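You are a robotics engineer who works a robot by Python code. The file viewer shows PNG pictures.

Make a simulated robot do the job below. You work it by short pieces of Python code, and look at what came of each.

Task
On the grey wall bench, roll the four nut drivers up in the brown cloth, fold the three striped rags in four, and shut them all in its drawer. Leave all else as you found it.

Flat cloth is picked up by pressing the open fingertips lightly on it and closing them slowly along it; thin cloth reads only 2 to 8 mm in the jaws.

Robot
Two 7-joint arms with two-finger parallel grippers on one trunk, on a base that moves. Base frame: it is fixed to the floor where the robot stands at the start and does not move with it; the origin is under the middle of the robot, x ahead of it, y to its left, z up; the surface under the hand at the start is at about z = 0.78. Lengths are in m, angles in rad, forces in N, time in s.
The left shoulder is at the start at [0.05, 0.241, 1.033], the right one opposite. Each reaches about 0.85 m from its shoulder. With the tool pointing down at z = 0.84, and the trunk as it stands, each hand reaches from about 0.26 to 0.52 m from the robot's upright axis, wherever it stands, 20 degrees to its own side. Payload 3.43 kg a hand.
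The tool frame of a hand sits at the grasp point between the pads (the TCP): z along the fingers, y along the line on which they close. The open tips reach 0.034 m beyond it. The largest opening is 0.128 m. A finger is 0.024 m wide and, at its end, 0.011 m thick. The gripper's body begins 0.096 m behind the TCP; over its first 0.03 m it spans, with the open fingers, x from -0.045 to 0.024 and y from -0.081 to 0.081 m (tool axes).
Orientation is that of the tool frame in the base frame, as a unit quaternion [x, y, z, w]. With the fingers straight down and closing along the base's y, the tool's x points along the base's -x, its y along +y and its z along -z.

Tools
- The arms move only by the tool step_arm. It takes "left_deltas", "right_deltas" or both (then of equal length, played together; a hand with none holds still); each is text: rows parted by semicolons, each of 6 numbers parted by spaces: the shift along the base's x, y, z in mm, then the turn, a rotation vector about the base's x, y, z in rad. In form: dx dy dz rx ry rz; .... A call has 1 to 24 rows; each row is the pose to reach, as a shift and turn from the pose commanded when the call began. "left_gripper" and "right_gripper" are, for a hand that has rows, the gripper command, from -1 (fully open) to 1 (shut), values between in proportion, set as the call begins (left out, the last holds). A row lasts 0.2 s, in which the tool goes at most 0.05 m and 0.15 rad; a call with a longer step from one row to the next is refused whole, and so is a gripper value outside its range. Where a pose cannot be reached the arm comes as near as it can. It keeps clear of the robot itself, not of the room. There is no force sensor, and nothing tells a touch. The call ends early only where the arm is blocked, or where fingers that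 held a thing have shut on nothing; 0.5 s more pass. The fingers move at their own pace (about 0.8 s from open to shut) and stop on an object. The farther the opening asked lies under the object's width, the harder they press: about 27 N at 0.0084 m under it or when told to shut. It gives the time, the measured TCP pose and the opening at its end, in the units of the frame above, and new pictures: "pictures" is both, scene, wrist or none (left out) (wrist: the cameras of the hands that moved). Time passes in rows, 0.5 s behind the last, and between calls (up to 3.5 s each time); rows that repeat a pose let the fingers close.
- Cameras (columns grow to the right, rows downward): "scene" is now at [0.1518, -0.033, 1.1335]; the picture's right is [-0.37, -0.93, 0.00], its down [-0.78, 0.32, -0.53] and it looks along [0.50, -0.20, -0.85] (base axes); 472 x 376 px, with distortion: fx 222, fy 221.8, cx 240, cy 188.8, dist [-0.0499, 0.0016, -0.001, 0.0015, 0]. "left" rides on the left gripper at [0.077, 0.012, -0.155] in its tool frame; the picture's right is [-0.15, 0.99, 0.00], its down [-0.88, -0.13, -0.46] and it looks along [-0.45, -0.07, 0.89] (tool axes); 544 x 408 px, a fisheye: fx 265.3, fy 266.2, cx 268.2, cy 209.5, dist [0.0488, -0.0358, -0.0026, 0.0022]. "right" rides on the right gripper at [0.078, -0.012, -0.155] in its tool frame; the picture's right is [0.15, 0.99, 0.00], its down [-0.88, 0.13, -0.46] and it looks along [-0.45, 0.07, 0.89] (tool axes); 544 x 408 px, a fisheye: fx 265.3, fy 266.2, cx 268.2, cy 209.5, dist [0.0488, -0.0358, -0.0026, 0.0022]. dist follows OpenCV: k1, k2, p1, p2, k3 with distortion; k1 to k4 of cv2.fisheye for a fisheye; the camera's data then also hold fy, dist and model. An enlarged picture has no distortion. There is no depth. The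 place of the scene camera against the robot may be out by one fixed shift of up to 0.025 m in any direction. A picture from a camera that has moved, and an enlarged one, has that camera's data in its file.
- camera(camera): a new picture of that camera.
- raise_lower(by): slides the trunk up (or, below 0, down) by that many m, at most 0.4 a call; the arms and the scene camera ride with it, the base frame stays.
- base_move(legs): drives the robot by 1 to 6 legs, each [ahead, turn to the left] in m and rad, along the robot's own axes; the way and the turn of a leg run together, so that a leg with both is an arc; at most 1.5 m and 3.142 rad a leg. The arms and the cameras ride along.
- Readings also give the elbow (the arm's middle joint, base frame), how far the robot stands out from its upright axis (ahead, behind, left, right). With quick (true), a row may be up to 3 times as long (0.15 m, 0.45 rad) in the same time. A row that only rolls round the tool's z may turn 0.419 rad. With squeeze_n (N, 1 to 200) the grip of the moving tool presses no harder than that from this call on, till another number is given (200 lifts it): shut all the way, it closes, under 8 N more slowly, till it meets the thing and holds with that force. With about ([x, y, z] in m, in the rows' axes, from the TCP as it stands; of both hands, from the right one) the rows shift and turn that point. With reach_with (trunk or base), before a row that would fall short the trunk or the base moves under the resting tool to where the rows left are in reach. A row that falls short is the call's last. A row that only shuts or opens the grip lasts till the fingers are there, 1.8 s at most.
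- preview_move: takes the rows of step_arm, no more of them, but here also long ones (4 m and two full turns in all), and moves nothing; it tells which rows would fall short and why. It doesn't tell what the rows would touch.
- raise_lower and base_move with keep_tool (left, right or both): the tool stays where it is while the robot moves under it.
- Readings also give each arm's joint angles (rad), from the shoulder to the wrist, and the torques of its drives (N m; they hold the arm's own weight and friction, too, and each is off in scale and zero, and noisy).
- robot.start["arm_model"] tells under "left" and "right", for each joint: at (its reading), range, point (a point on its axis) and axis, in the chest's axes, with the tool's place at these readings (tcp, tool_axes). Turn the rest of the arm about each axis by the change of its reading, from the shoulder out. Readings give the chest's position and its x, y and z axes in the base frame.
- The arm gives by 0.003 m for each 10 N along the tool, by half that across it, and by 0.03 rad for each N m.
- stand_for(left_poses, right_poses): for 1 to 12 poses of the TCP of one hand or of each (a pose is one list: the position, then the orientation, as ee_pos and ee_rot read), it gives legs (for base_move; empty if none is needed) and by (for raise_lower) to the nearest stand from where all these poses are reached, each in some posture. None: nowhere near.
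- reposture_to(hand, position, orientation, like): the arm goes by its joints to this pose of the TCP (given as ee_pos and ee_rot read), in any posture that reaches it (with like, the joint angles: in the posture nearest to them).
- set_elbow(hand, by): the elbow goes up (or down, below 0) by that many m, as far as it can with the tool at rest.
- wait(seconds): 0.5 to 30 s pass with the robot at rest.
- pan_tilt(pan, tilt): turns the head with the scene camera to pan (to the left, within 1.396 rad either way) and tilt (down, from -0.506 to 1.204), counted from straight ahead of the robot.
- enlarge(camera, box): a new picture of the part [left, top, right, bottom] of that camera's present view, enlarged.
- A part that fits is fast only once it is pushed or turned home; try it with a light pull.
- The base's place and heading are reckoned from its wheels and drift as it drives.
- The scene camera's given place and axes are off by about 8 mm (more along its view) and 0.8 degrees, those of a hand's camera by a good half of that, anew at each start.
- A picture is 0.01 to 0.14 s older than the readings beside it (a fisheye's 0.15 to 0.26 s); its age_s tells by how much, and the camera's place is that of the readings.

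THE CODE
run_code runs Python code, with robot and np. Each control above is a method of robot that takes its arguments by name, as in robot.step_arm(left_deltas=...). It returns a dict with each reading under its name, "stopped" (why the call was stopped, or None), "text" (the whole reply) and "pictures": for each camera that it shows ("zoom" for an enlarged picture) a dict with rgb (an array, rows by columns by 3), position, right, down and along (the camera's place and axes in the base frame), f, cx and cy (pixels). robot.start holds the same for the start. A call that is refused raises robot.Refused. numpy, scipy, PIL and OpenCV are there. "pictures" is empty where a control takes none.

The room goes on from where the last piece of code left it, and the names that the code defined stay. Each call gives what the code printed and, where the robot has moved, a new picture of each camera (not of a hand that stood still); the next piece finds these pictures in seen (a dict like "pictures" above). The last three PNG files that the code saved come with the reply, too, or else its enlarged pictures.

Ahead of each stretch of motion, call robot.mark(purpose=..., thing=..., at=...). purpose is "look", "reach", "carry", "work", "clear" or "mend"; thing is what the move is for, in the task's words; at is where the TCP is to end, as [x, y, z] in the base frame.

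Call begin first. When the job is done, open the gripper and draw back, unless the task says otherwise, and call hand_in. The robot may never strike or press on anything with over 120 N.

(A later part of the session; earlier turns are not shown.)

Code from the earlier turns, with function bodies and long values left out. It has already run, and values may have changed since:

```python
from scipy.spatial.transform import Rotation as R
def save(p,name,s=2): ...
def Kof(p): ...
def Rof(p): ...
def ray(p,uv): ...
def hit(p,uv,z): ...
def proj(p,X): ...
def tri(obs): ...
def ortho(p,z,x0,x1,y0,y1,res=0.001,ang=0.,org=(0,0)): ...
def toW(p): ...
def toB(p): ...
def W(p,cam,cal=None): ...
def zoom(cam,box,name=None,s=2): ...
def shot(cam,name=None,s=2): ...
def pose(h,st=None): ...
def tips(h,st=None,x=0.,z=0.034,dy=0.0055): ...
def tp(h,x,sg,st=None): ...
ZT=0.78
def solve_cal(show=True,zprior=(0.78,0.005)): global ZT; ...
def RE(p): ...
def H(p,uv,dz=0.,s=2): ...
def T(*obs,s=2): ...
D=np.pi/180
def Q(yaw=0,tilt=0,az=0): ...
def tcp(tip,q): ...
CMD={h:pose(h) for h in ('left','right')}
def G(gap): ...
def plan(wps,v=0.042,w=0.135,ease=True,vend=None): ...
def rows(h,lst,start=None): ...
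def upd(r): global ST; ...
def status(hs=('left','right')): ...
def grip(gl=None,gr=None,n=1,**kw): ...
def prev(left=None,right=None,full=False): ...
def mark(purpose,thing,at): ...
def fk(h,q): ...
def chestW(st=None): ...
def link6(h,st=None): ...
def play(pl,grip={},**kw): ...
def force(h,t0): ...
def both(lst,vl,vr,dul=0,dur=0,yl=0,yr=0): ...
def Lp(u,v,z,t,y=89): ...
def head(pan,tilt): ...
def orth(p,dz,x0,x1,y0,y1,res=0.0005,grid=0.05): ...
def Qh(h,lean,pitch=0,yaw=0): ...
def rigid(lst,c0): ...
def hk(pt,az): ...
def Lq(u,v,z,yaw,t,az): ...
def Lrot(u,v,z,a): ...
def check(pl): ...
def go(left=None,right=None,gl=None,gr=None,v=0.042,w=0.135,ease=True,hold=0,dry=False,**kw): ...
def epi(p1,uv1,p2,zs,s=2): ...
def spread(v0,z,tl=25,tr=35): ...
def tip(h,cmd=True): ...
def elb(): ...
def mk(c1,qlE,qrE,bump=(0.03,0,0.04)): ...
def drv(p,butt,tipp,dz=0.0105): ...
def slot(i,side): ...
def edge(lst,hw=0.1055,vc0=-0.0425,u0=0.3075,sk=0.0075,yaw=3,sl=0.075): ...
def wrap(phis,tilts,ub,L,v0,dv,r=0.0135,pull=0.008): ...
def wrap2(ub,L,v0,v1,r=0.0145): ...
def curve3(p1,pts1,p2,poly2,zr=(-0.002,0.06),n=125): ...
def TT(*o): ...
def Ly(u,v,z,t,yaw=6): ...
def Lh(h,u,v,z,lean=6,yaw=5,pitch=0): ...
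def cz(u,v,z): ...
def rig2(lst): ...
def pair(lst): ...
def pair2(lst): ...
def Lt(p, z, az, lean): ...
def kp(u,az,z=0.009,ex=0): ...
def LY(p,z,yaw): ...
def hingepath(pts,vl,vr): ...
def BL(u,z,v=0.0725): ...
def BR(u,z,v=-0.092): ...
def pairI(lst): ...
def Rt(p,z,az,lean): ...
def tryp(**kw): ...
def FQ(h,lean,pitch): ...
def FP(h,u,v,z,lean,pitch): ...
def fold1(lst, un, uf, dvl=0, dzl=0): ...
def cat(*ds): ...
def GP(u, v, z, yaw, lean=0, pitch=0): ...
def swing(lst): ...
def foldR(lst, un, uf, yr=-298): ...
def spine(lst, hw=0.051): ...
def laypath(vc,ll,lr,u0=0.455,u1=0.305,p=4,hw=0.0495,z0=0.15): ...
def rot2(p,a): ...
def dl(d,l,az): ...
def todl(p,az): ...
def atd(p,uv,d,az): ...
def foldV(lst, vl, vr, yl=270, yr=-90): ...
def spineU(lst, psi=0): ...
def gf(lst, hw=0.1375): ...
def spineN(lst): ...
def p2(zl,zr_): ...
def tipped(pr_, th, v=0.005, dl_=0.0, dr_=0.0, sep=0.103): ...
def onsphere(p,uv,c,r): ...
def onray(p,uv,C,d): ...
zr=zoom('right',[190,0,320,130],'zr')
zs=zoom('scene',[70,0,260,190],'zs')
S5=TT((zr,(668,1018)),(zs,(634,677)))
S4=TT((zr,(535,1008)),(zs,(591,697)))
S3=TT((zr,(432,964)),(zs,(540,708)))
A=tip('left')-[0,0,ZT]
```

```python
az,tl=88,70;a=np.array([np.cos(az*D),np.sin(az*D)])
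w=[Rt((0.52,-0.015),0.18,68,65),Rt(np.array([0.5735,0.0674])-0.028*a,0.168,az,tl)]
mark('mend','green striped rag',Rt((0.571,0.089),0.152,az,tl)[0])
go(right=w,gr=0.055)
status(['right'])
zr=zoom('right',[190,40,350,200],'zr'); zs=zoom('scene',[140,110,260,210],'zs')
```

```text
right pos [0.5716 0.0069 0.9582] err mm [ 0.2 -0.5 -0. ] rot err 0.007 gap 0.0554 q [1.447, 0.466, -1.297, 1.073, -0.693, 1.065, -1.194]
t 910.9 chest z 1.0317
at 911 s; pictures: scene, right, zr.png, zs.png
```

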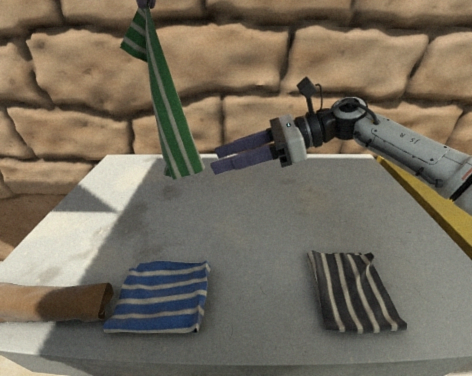

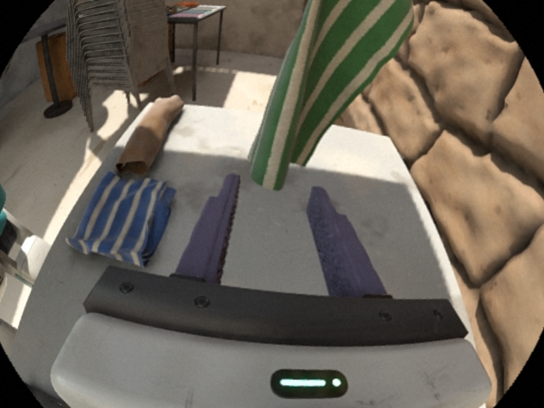

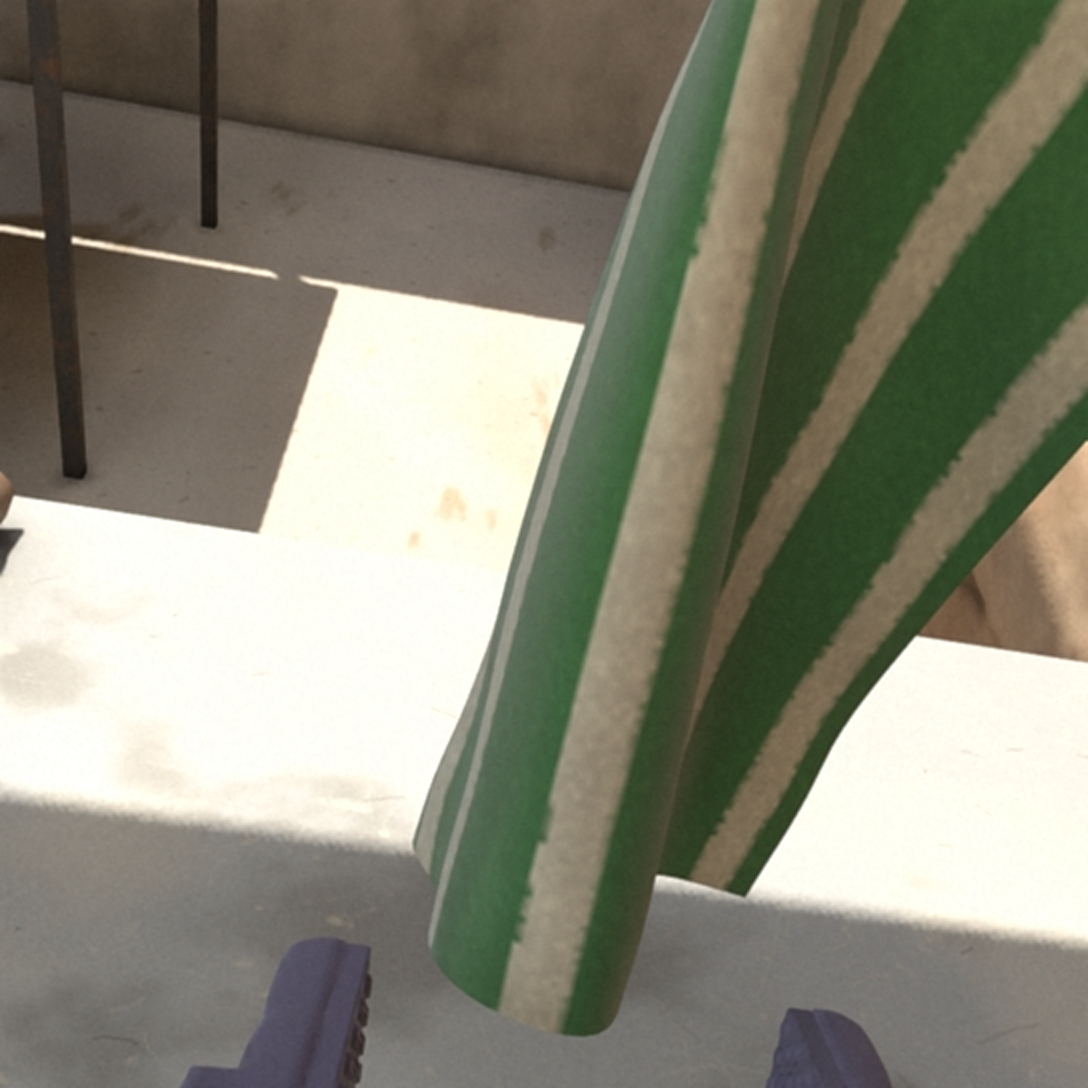

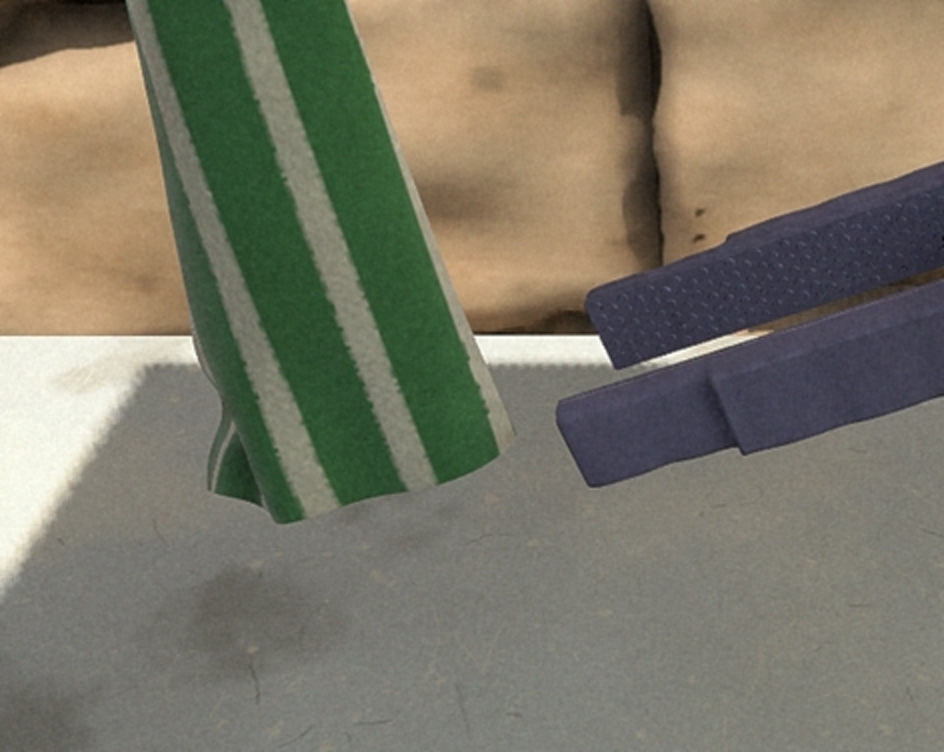

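```python
S5=TT((zr,(530,1022)),(zs,(507,445)));print(S5)
print('left sil',H(zr,(430,945),0.143)-[0,0,ZT],'right sil',H(zr,(628,995),0.145)-[0,0,ZT],H(zr,(580,1036),0.146)-[0,0,ZT])
w=[Rt((0.570,0.089),0.152,84,70)]
go(right=w,v=0.02)
status(['right'])
zr=zoom('right',[190,80,350,240],'zr'); zs=zoom('scene',[140,110,260,210],'zs')
```

```text
(array([0.5704, 0.0638, 0.1513]), array([0.5, 0.5]))
left sil [[0.5542 0.0902 0.143 ]] right sil [[0.5881 0.0812 0.145 ]] [[0.5796 0.0686 0.146 ]]
right pos [0.5667 0.0569 0.9416] err mm [-0.  -0.3 -0.6] rot err 0.002 gap 0.0554 q [1.428, 0.428, -1.346, 1.189, -0.766, 0.848, -1.082]
t 912.3 chest z 1.0317
at 912 s; pictures: scene, right, zr.png, zs.png
```

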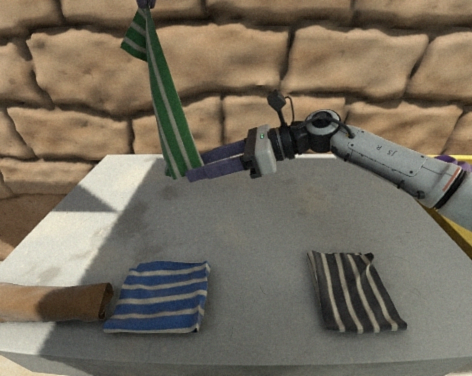

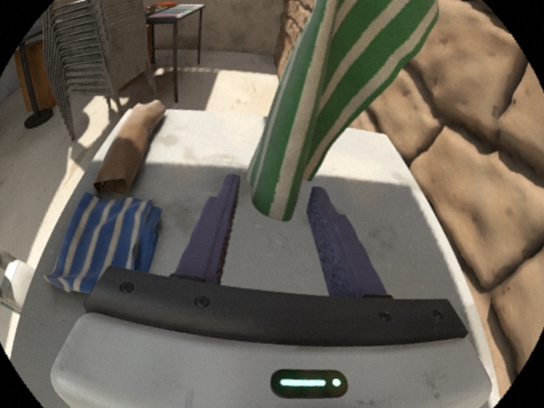

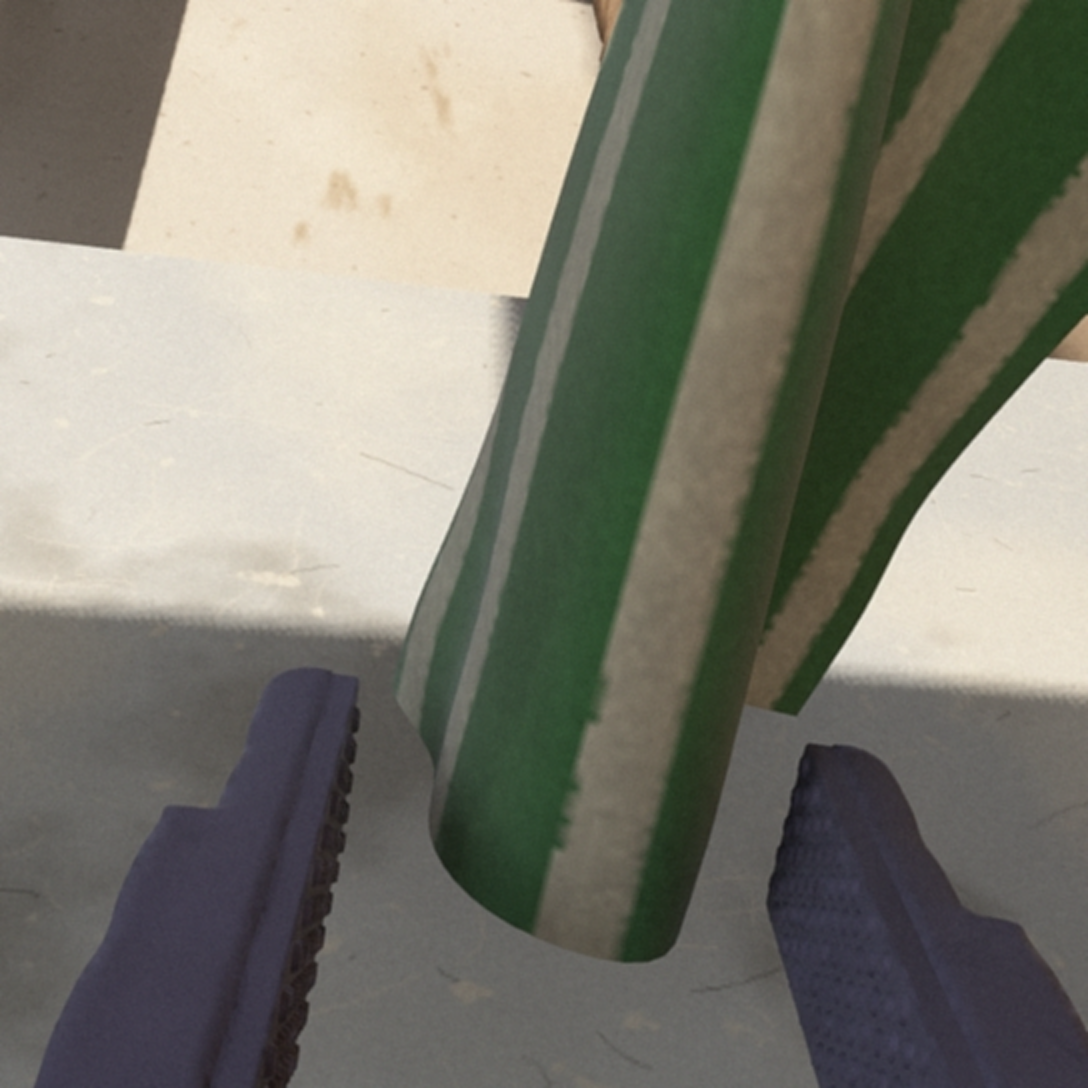

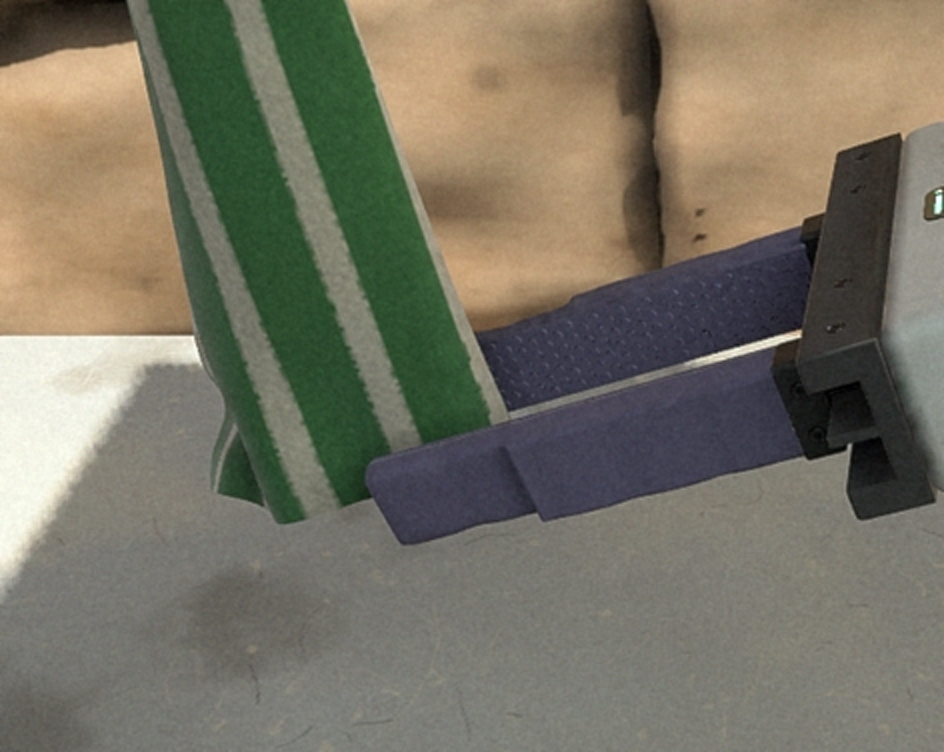

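```python
grip(gr=0,n=7,squeeze_n=12); grip(gr=0,n=1,squeeze_n=200)
status()
zr=zoom('right',[190,80,350,240],'zr'); zs=zoom('scene',[140,110,260,210],'zs')
print(tip('left')-[0,0,ZT],tip('right')-[0,0,ZT],np.linalg.norm(tip('left')-tip('right')))
```

```text
left pos [0.591  0.1234 1.2352] err mm [ 0.2  0.3 -0.4] rot err 0.002 gap 0.0029 q [2.307, 0.007, -1.705, 0.901, -1.974, 1.745, -1.876]
right pos [0.5668 0.0569 0.9414] err mm [ 0.1 -0.4 -0.8] rot err 0.002 gap 0.0029 q [1.428, 0.428, -1.344, 1.187, -0.766, 0.85, -1.082]
t 917.0 chest z 1.0317
[0.615 0.14  0.44 ] [0.57  0.089 0.152] 0.2959222870957846
at 917 s; pictures: scene, right, zr.png, zs.png
```

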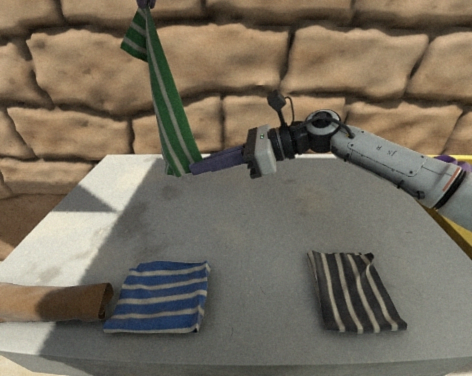

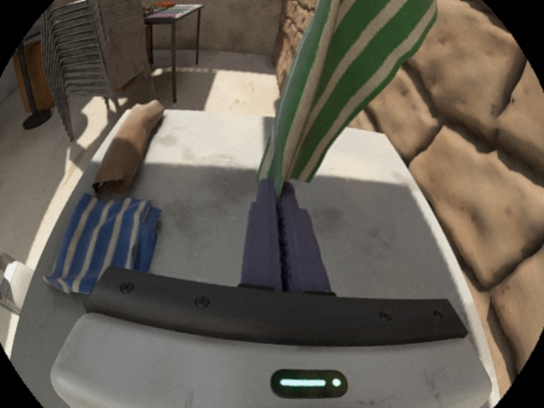

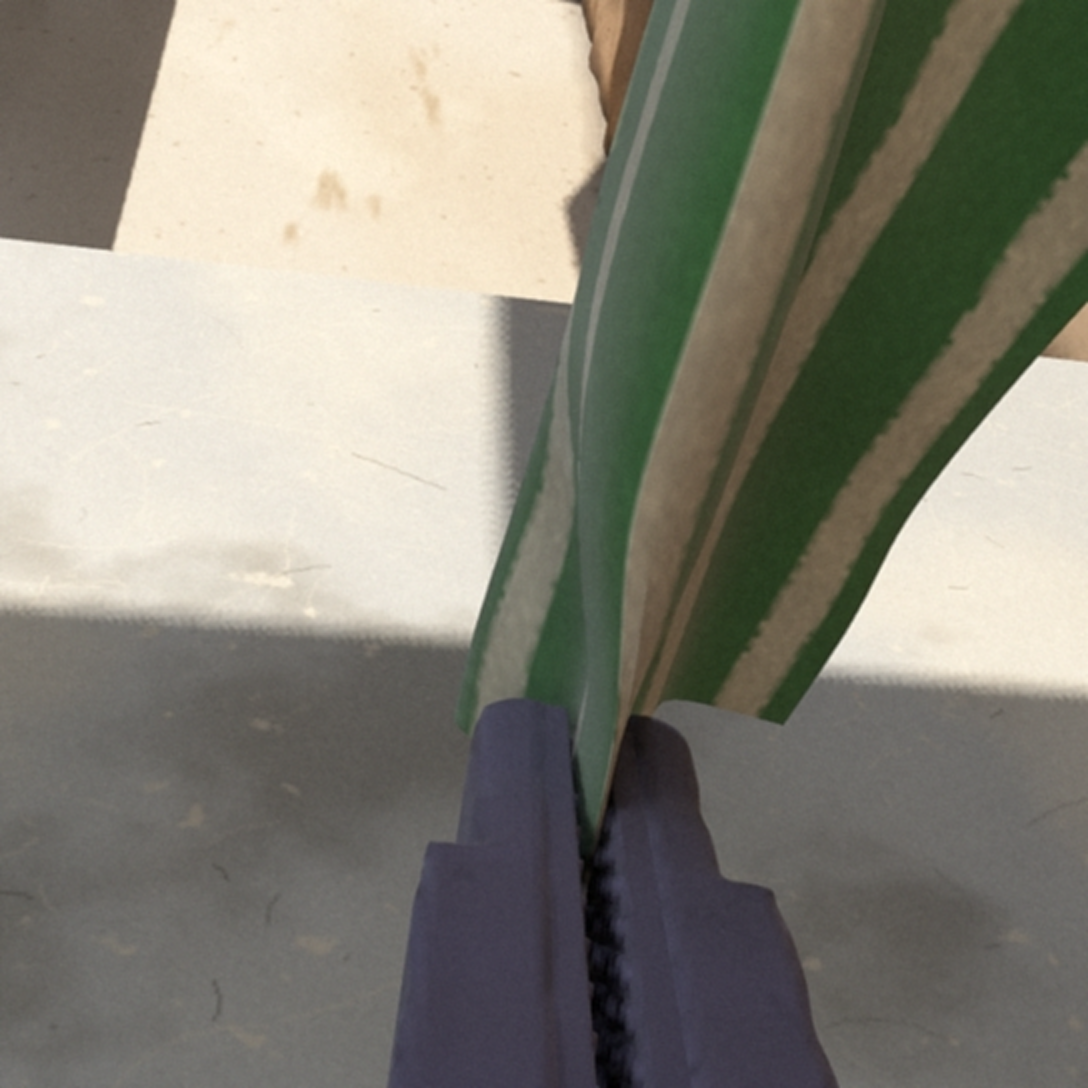

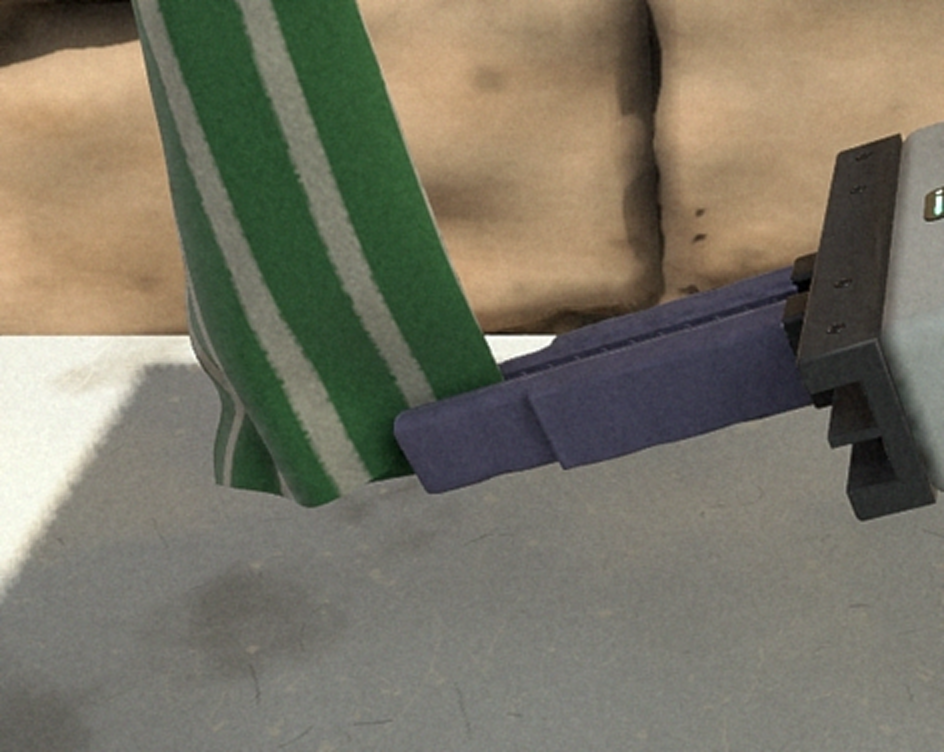

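```python
from scipy.spatial.transform import Slerp
def sl(q0,q1,t): return Slerp([0,1],R.concatenate([q0,q1]))([t])[0]
def two(aL,aR,qL,qR,bL,bR,rL,rR,ts,lift=0.0):
    # keep the tips' distance while swinging the line between them
    m0,m1=(aL+aR)/2,(bL+bR)/2; d0,d1=np.linalg.norm(aL-aR),np.linalg.norm(bL-bR)
    n0,n1=(aL-aR)/d0,(bL-bR)/d1; L=[];Rr=[]
    for t in ts:
        n=n0*(1-t)+n1*t;n/=np.linalg.norm(n); m=m0*(1-t)+m1*t+[0,0,lift*np.sin(np.pi*t)]; d=min(d0,d1)-0.006*np.sin(np.pi*t)
        a,b=sl(qL,rL,t),sl(qR,rR,t)
        L.append((tcp(m+n*d/2,a),a));Rr.append((tcp(m-n*d/2,b),b))
    return dict(left=L,right=Rr)
def stripU(lst,un=0.307,uf=0.595):
    # (v,z,leanL,leanR,pitchL,pitchR)
    return dict(left=[GP(uf,v,z,0,ll,pL) for v,z,ll,lr,pL,pR in lst],right=[GP(un,v,z,-180,lr,pR) for v,z,ll,lr,pL,pR in lst])
v0=-0.125
for pL in (8,14):
  for lr in (15,25):
    hang=stripU([(v0-0.004,0.15,15,5,pL+4,0)])
    bL=np.array([0.595,v0-0.004,ZT+0.15]);bR=np.array([0.307,v0-0.004,ZT+0.15])
    sw=two(tip('left'),tip('right'),CMD['left'][1],CMD['right'][1],bL,bR,hang['left'][0][1],hang['right'][0][1],[0.2,0.4,0.6,0.8,1.0],0.02)
    lay=stripU([(v0+0.008,0.112,16,8,pL+2,0),(v0+0.04,0.094,18,lr*.6,pL,0),(v0+0.068,0.07,22,lr*.8,pL,0),(v0+0.092,0.042,25,lr,pL,0),(v0+0.106,0.022,25,lr,pL,0),(v0+0.112,0.013,25,lr,pL,0)])
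    print(pL,lr,tryp(**cat(sw,lay),v=0.048,w=0.148))
```

```text
8 15 left hand would fall short: row 8, 9, 10, 11, 12, 13, 14 (row 8: the arm would meet the robot's body; short by 0.03 m and 0.087 rad; another posture of the arm reaches the last pose; with reach_with the robot looks for a place fro
8 25 left hand would fall short: row 8, 9, 10, 11, 12, 13, 14 (row 8: the arm would meet the robot's body; short by 0.033 m and 0.087 rad; another posture of the arm reaches the last pose; with reach_with the robot looks for a place fr
14 15 OK
14 25 OK
at 917 s; pictures: scene
```

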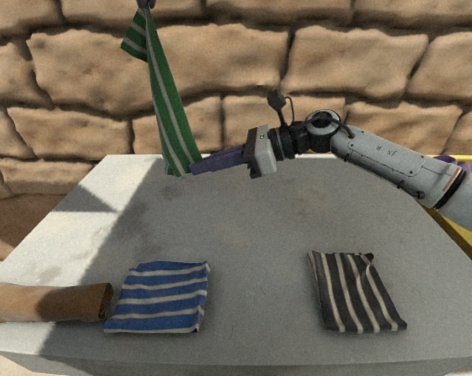

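```python
hang=stripU([(v0-0.004,0.155,15,8,16,2)])
bL=np.array([0.595,v0-0.004,ZT+0.155]);bR=np.array([0.307,v0-0.004,ZT+0.155])
sw=two(tip('left'),tip('right'),CMD['left'][1],CMD['right'][1],bL,bR,hang['left'][0][1],hang['right'][0][1],[0.2,0.4,0.6,0.8,1.0],0.02)
t=tryp(**sw,v=0.04,w=0.135);print(t)
if t=='OK':
    mark('mend','green striped rag',sw['left'][-1][0])
    go(**sw,v=0.04,w=0.135)
    status();elb()
    ps=head(0,0.9); ps=shot('scene','ps'); pl=shot('left','pl'); pr=shot('right','pr')
```

```text
left hand would fall short: row 14, 15 (row 14: the arm would meet the robot's body; short by 0.02 m and 0.052 rad; no clear posture reaches the last pose from here; it does with the base 0.1 m ahead and 0.0 to the left; with reac
at 917 s; pictures: scene
```

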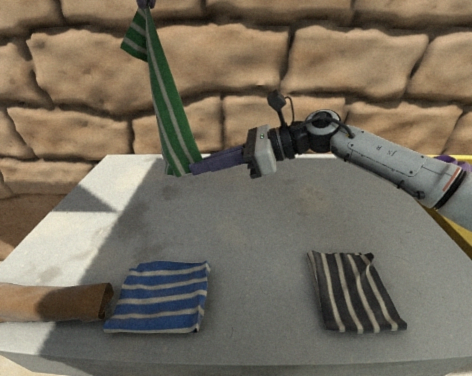

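```python
v0=-0.122
for ll,lr,pL in [(22,10,16),(25,15,16),(25,15,12),(28,18,14)]:
    hang=stripU([(v0+0.004,0.155,ll,lr,pL,2)])
    bL=np.array([0.595,v0+0.004,ZT+0.155]);bR=np.array([0.307,v0+0.004,ZT+0.155])
    sw=two(tip('left'),tip('right'),CMD['left'][1],CMD['right'][1],bL,bR,hang['left'][0][1],hang['right'][0][1],[0.2,0.4,0.6,0.8,1.0],0.02)
    lay=stripU([(v0+0.015,0.112,ll,lr,pL,2),(v0+0.042,0.094,ll,18,pL-1,1),(v0+0.068,0.07,25,22,13,0),(v0+0.092,0.042,26,25,12,0),(v0+0.106,0.022,27,27,12,0),(v0+0.112,0.013,27,27,12,0)])
    print(ll,lr,pL,tryp(**sw,v=0.04,w=0.135)[:140],'|',tryp(**cat(sw,lay),v=0.048,w=0.148)[:140])
```

```text
22 10 16 OK | OK
25 15 16 OK | OK
25 15 12 OK | OK
28 18 14 OK | OK
at 917 s; pictures: scene
```

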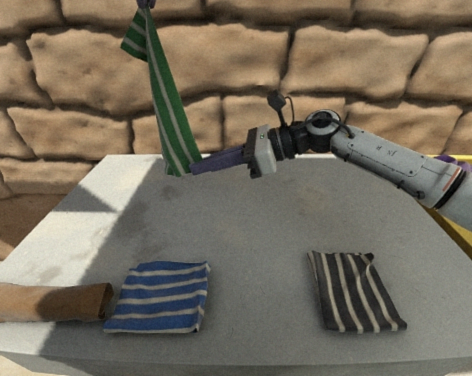

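```python
ll,lr,pL=22,14,14
hang=stripU([(v0+0.008,0.155,ll,lr,pL,1)])
bL=np.array([0.595,v0+0.008,ZT+0.155]);bR=np.array([0.307,v0+0.008,ZT+0.155])
sw=two(tip('left'),tip('right'),CMD['left'][1],CMD['right'][1],bL,bR,hang['left'][0][1],hang['right'][0][1],[0.2,0.4,0.6,0.8,1.0],0.02)
mark('mend','green striped rag',sw['left'][-1][0])
go(**sw,v=0.04,w=0.135)
status();elb()
ps=head(0,0.9); ps=shot('scene','ps'); pl=shot('left','pl'); pr=shot('right','pr')
```

```text
left pos [ 0.5865 -0.1015  0.9635] err mm [-0.3  0.1 -0.7] rot err 0.004 gap 0.0029 q [1.768, -0.133, -1.358, 0.679, -1.525, 1.395, -2.264]
right pos [ 0.3059 -0.1066  0.9666] err mm [-0.5 -0.8  0. ] rot err 0.007 gap 0.0029 q [2.597, 0.297, -2.103, 1.951, -0.764, 1.435, 1.23]
t 920.9 chest z 1.0326
elbows [0.319  0.1832 1.097 ] [ 0.1864 -0.3127  1.285 ]
at 922 s; pictures: scene, right, left, ps.png, pl.png, pr.png
```

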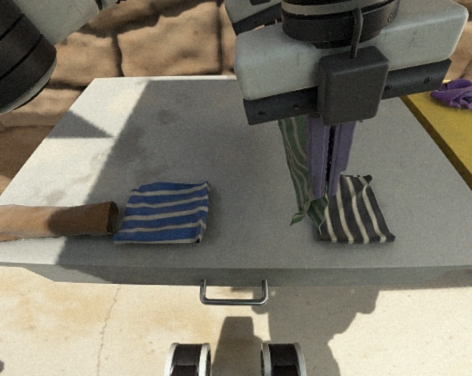

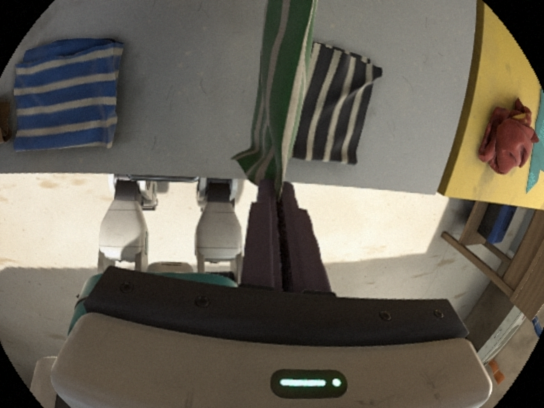

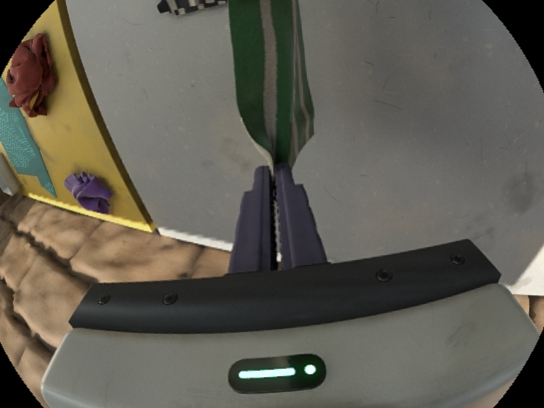

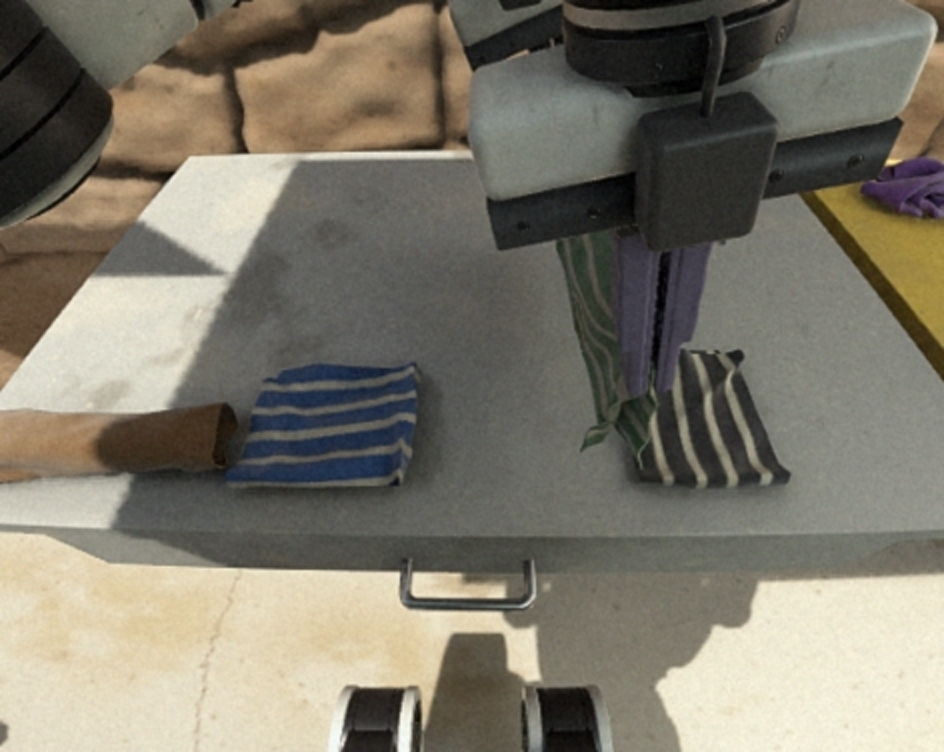

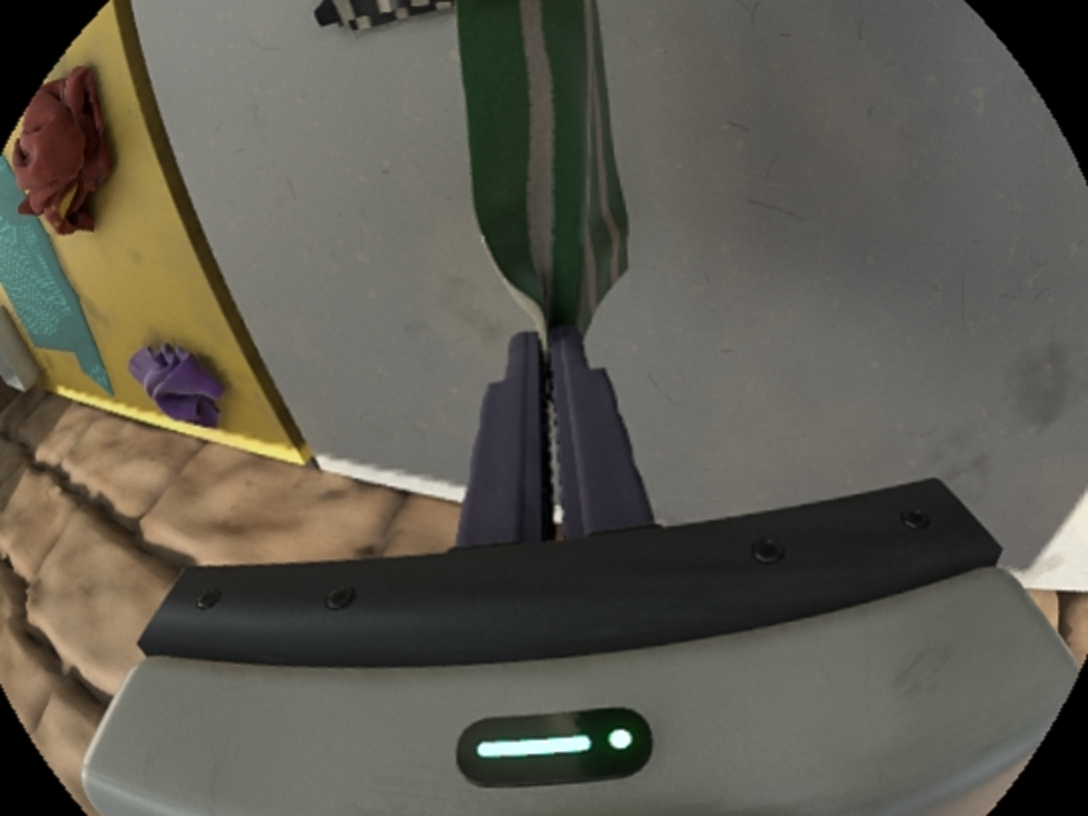

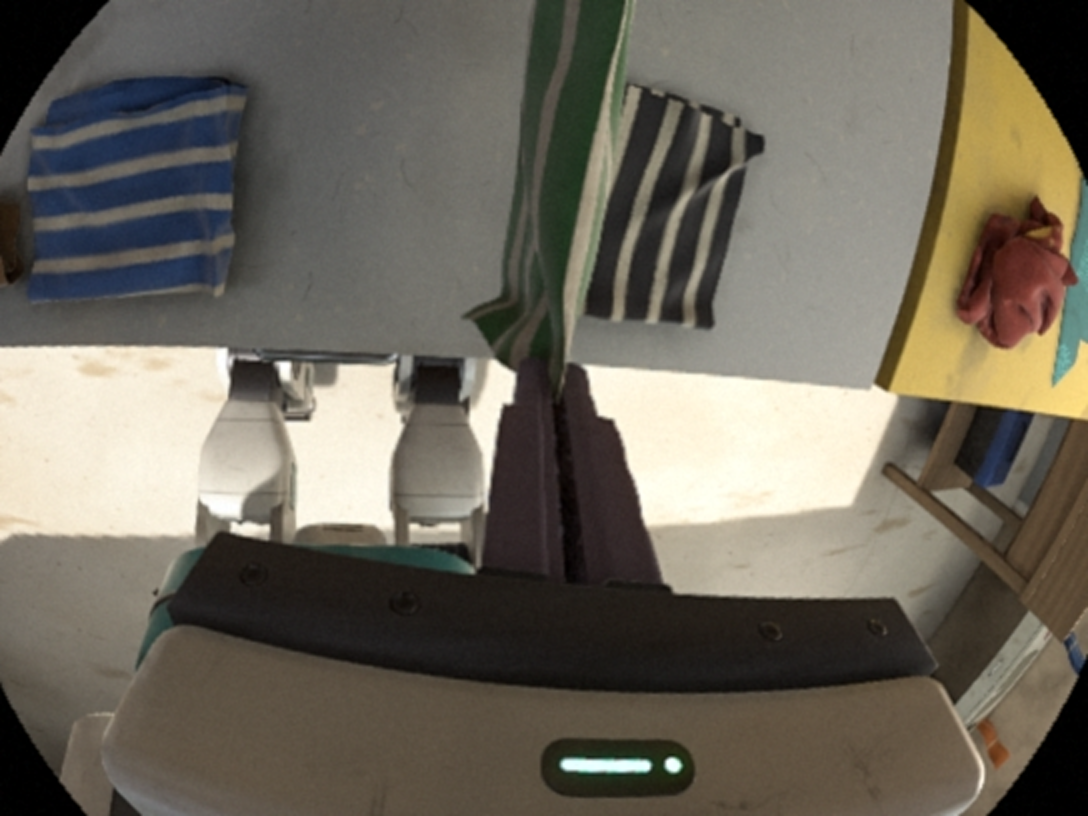

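```python
zs=zoom('scene',[250,105,380,245],'zs'); zr=zoom('right',[200,80,340,220],'zr')
```

```text
at 922 s; pictures: zs.png, zr.png
```

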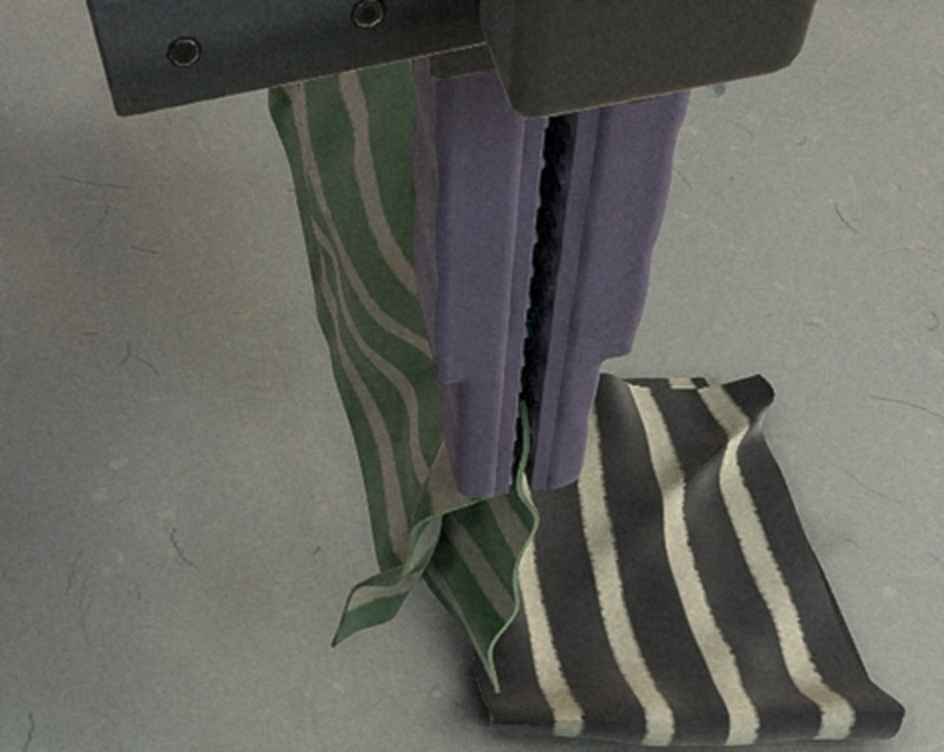

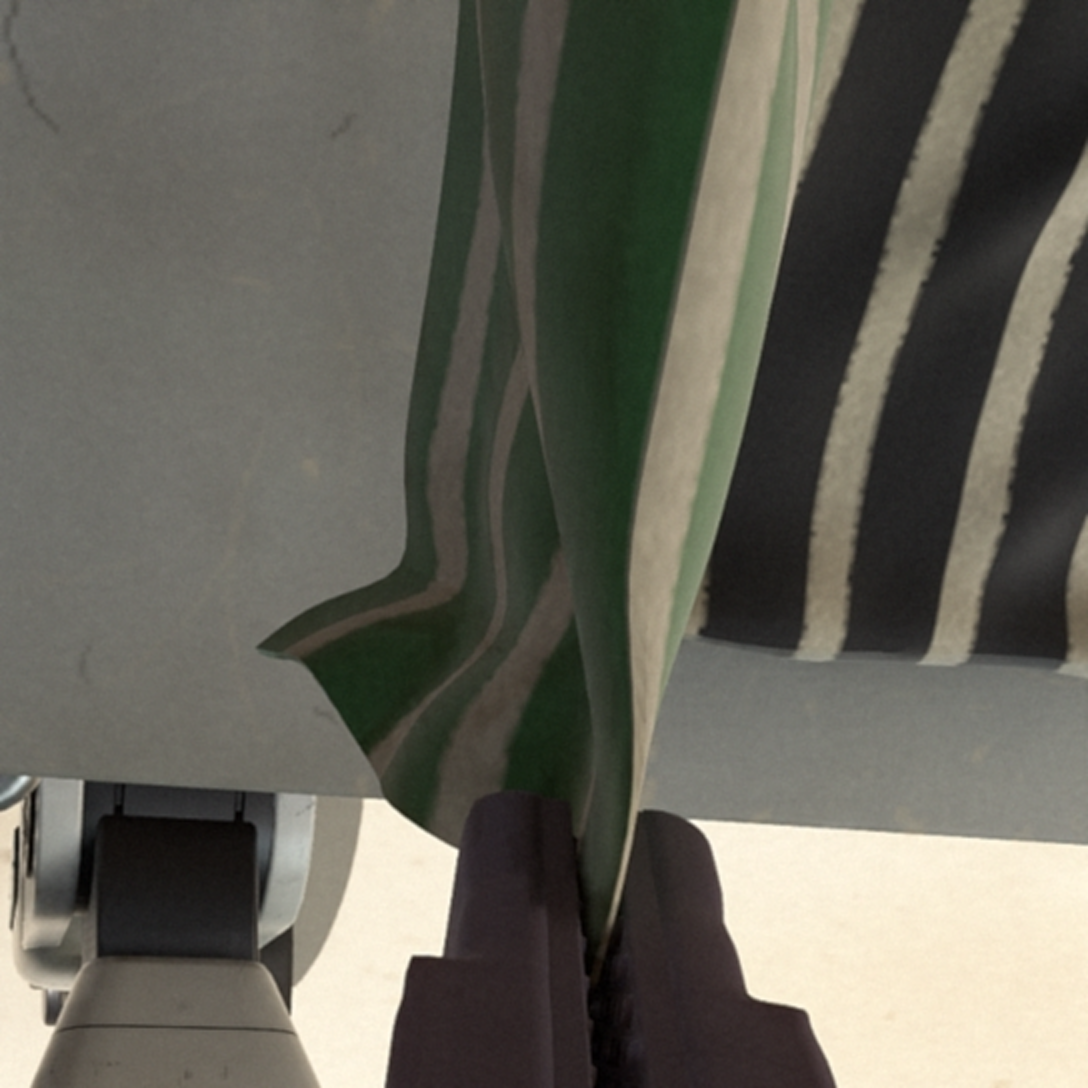

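```python
print('corner +v layer',TT((zr,(258,648)),(zs,(332,645))))
print('hem knee',TT((zr,(403,565)),(zs,(380,570))))
print('corner -v layer ray',[np.round(H(zs,(497,692),z)-[0,0,ZT],3) for z in (0.04,0.05,0.06)])
for uv in [(420,300),(455,30)]: print('hem',[np.round(H(zr,uv,z)-[0,0,ZT],3) for z in (0.045,0.055)])
print('far corner',TT((pl,(627,268)),(zs,(270,95))))
```

```text
corner +v layer (array([ 0.3072, -0.0908,  0.0593]), array([0.7, 0.7]))
hem knee (array([ 0.325 , -0.1069,  0.0722]), array([2.4, 2.4]))
corner -v layer ray [array([[ 0.301, -0.143,  0.04 ]]), array([[ 0.296, -0.139,  0.05 ]]), array([[ 0.292, -0.135,  0.06 ]])]
hem [array([[ 0.358, -0.113,  0.045]]), array([[ 0.359, -0.111,  0.055]])]
hem [array([[ 0.395, -0.113,  0.045]]), array([[ 0.394, -0.111,  0.055]])]
far corner (array([ 0.6217, -0.1105,  0.026 ]), array([0.3, 0.3]))
at 922 s; pictures: none, as the robot has not moved
```

```python
lay=stripU([(-0.116,0.125,22,14,14,1),(-0.104,0.106,22,15,14,1),(-0.075,0.091,23,18,13,1),(-0.048,0.069,25,22,13,0),(-0.024,0.042,26,25,12,0),(-0.010,0.022,27,27,12,0),(-0.004,0.0125,27,27,12,0)])
print(tryp(**lay,v=0.02))
mark('mend','green striped rag',lay['left'][-1][0])
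go(**lay,v=0.02)
status()
ps=shot('scene','ps'); pl=shot('left','pl'); pr=shot('right','pr')
```

```text
OK
left pos [0.5877 0.0115 0.8206] err mm [-0.3  0.4 -0.1] rot err 0.002 gap 0.0029 q [1.463, 0.318, -1.393, 1.155, -1.562, 1.171, -2.293]
right pos [0.3071 0.011  0.8206] err mm [ 0.1 -0.4 -0.8] rot err 0.004 gap 0.0029 q [1.97, -0.192, -1.929, 1.581, -1.126, 1.632, 1.611]
t 925.6 chest z 1.0318
at 926 s; pictures: scene, right, left, ps.png, pl.png, pr.png
```

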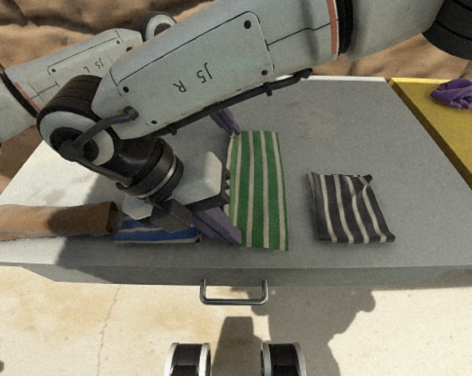

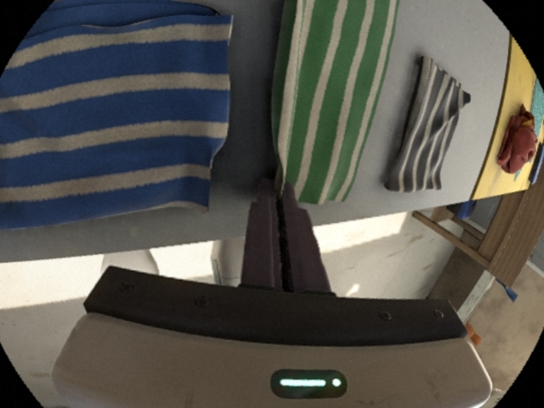

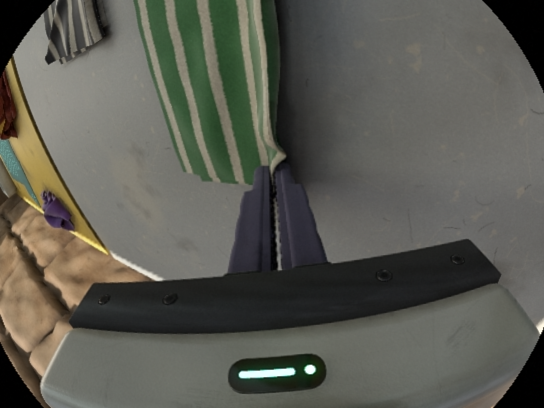

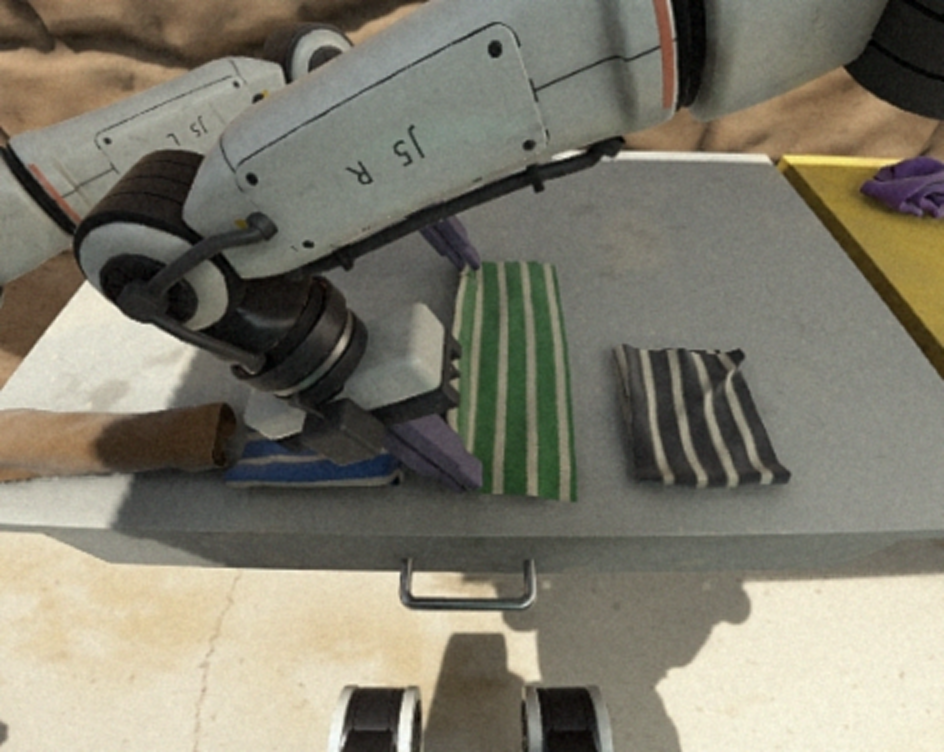

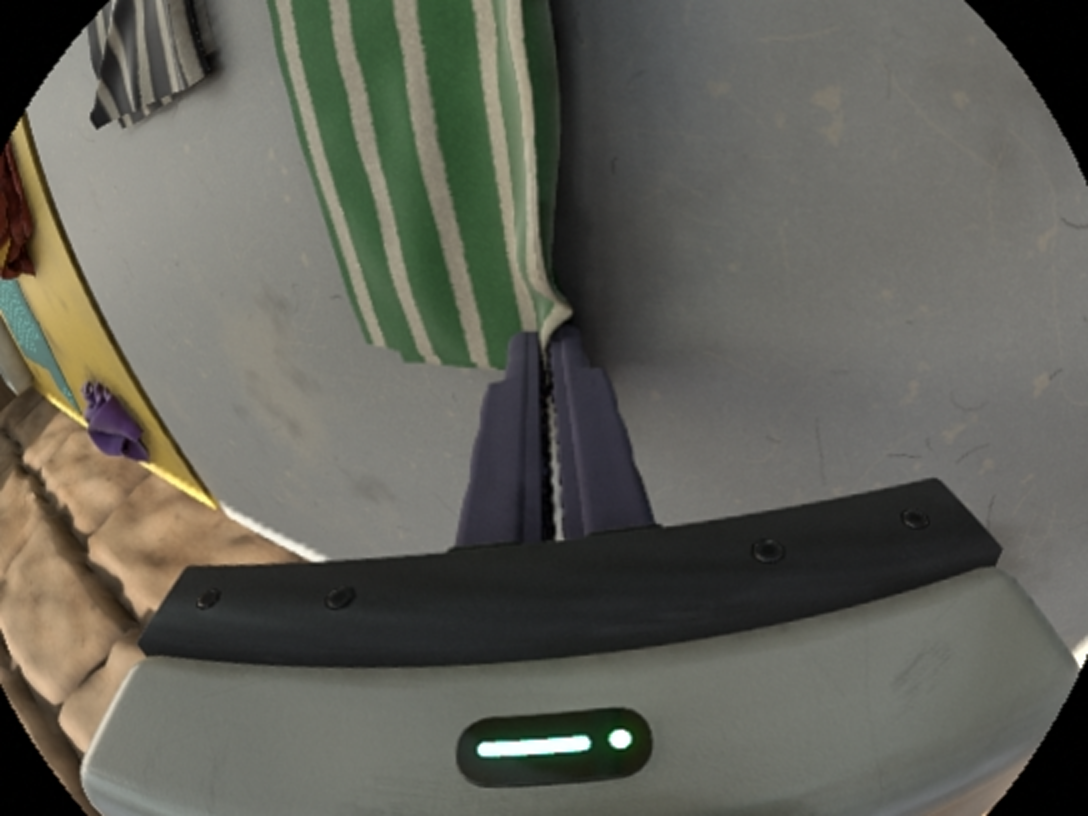

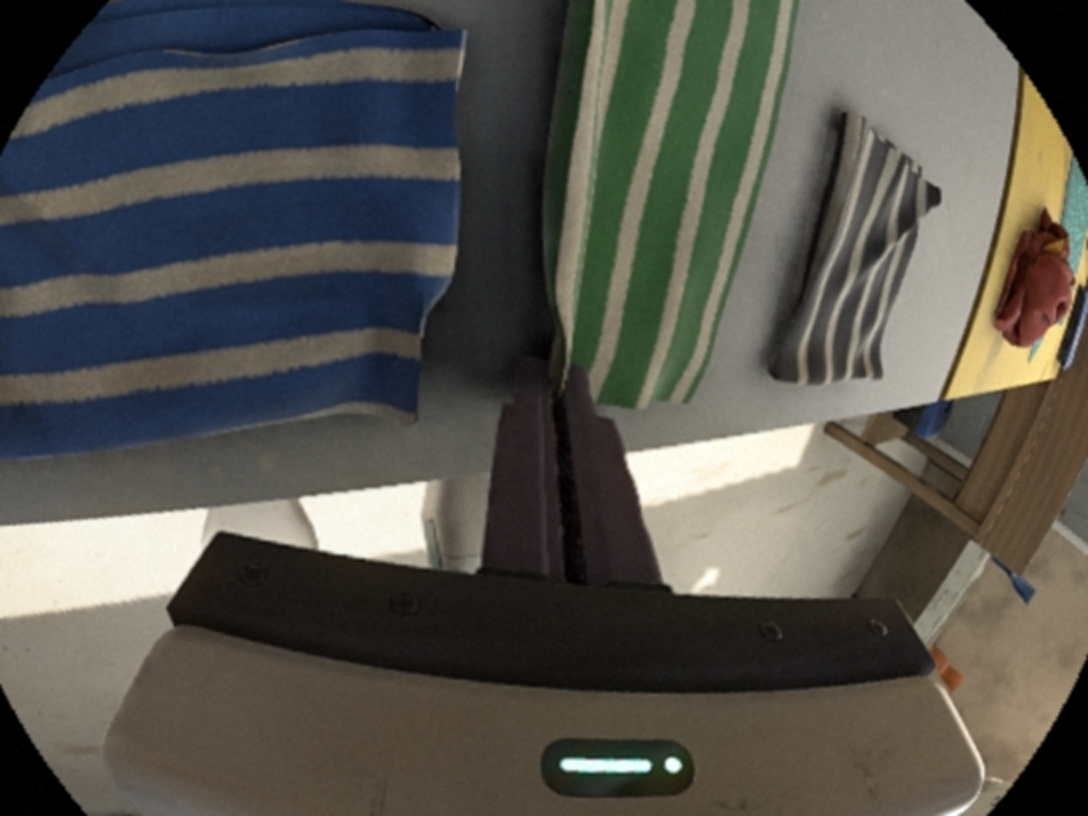

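```python
rel=stripU([(0.0,0.0145,27,27,12,0),(0.004,0.016,27,27,12,0)])
mark('clear','green striped rag',GP(0.47,0.06,0.12,180,0,0)[0])
go(**rel,gl=0.018,gr=0.018,v=0.003,hold=1)
up=dict(left=[GP(0.592,0.026,0.045,0,27,12),GP(0.56,0.09,0.11,35,15,8),GP(0.51,0.12,0.13,110,5,3),GP(0.47,0.09,0.12,190,2,0),GP(0.452,0.04,0.09,270,2,0)],
        right=[GP(0.307,0.026,0.045,-180,27,0),GP(0.315,0.0,0.10,-183,18,0),GP(0.35,-0.10,0.12,-205,5,0),GP(0.41,-0.15,0.11,-240,-2,0),GP(0.452,-0.125,0.09,-270,-2,0)])
t=tryp(**up,v=0.045,w=0.148);print(t)
ps=shot('scene','ps')
```

```text
OK
at 927 s; pictures: scene, right, left, ps.png
```

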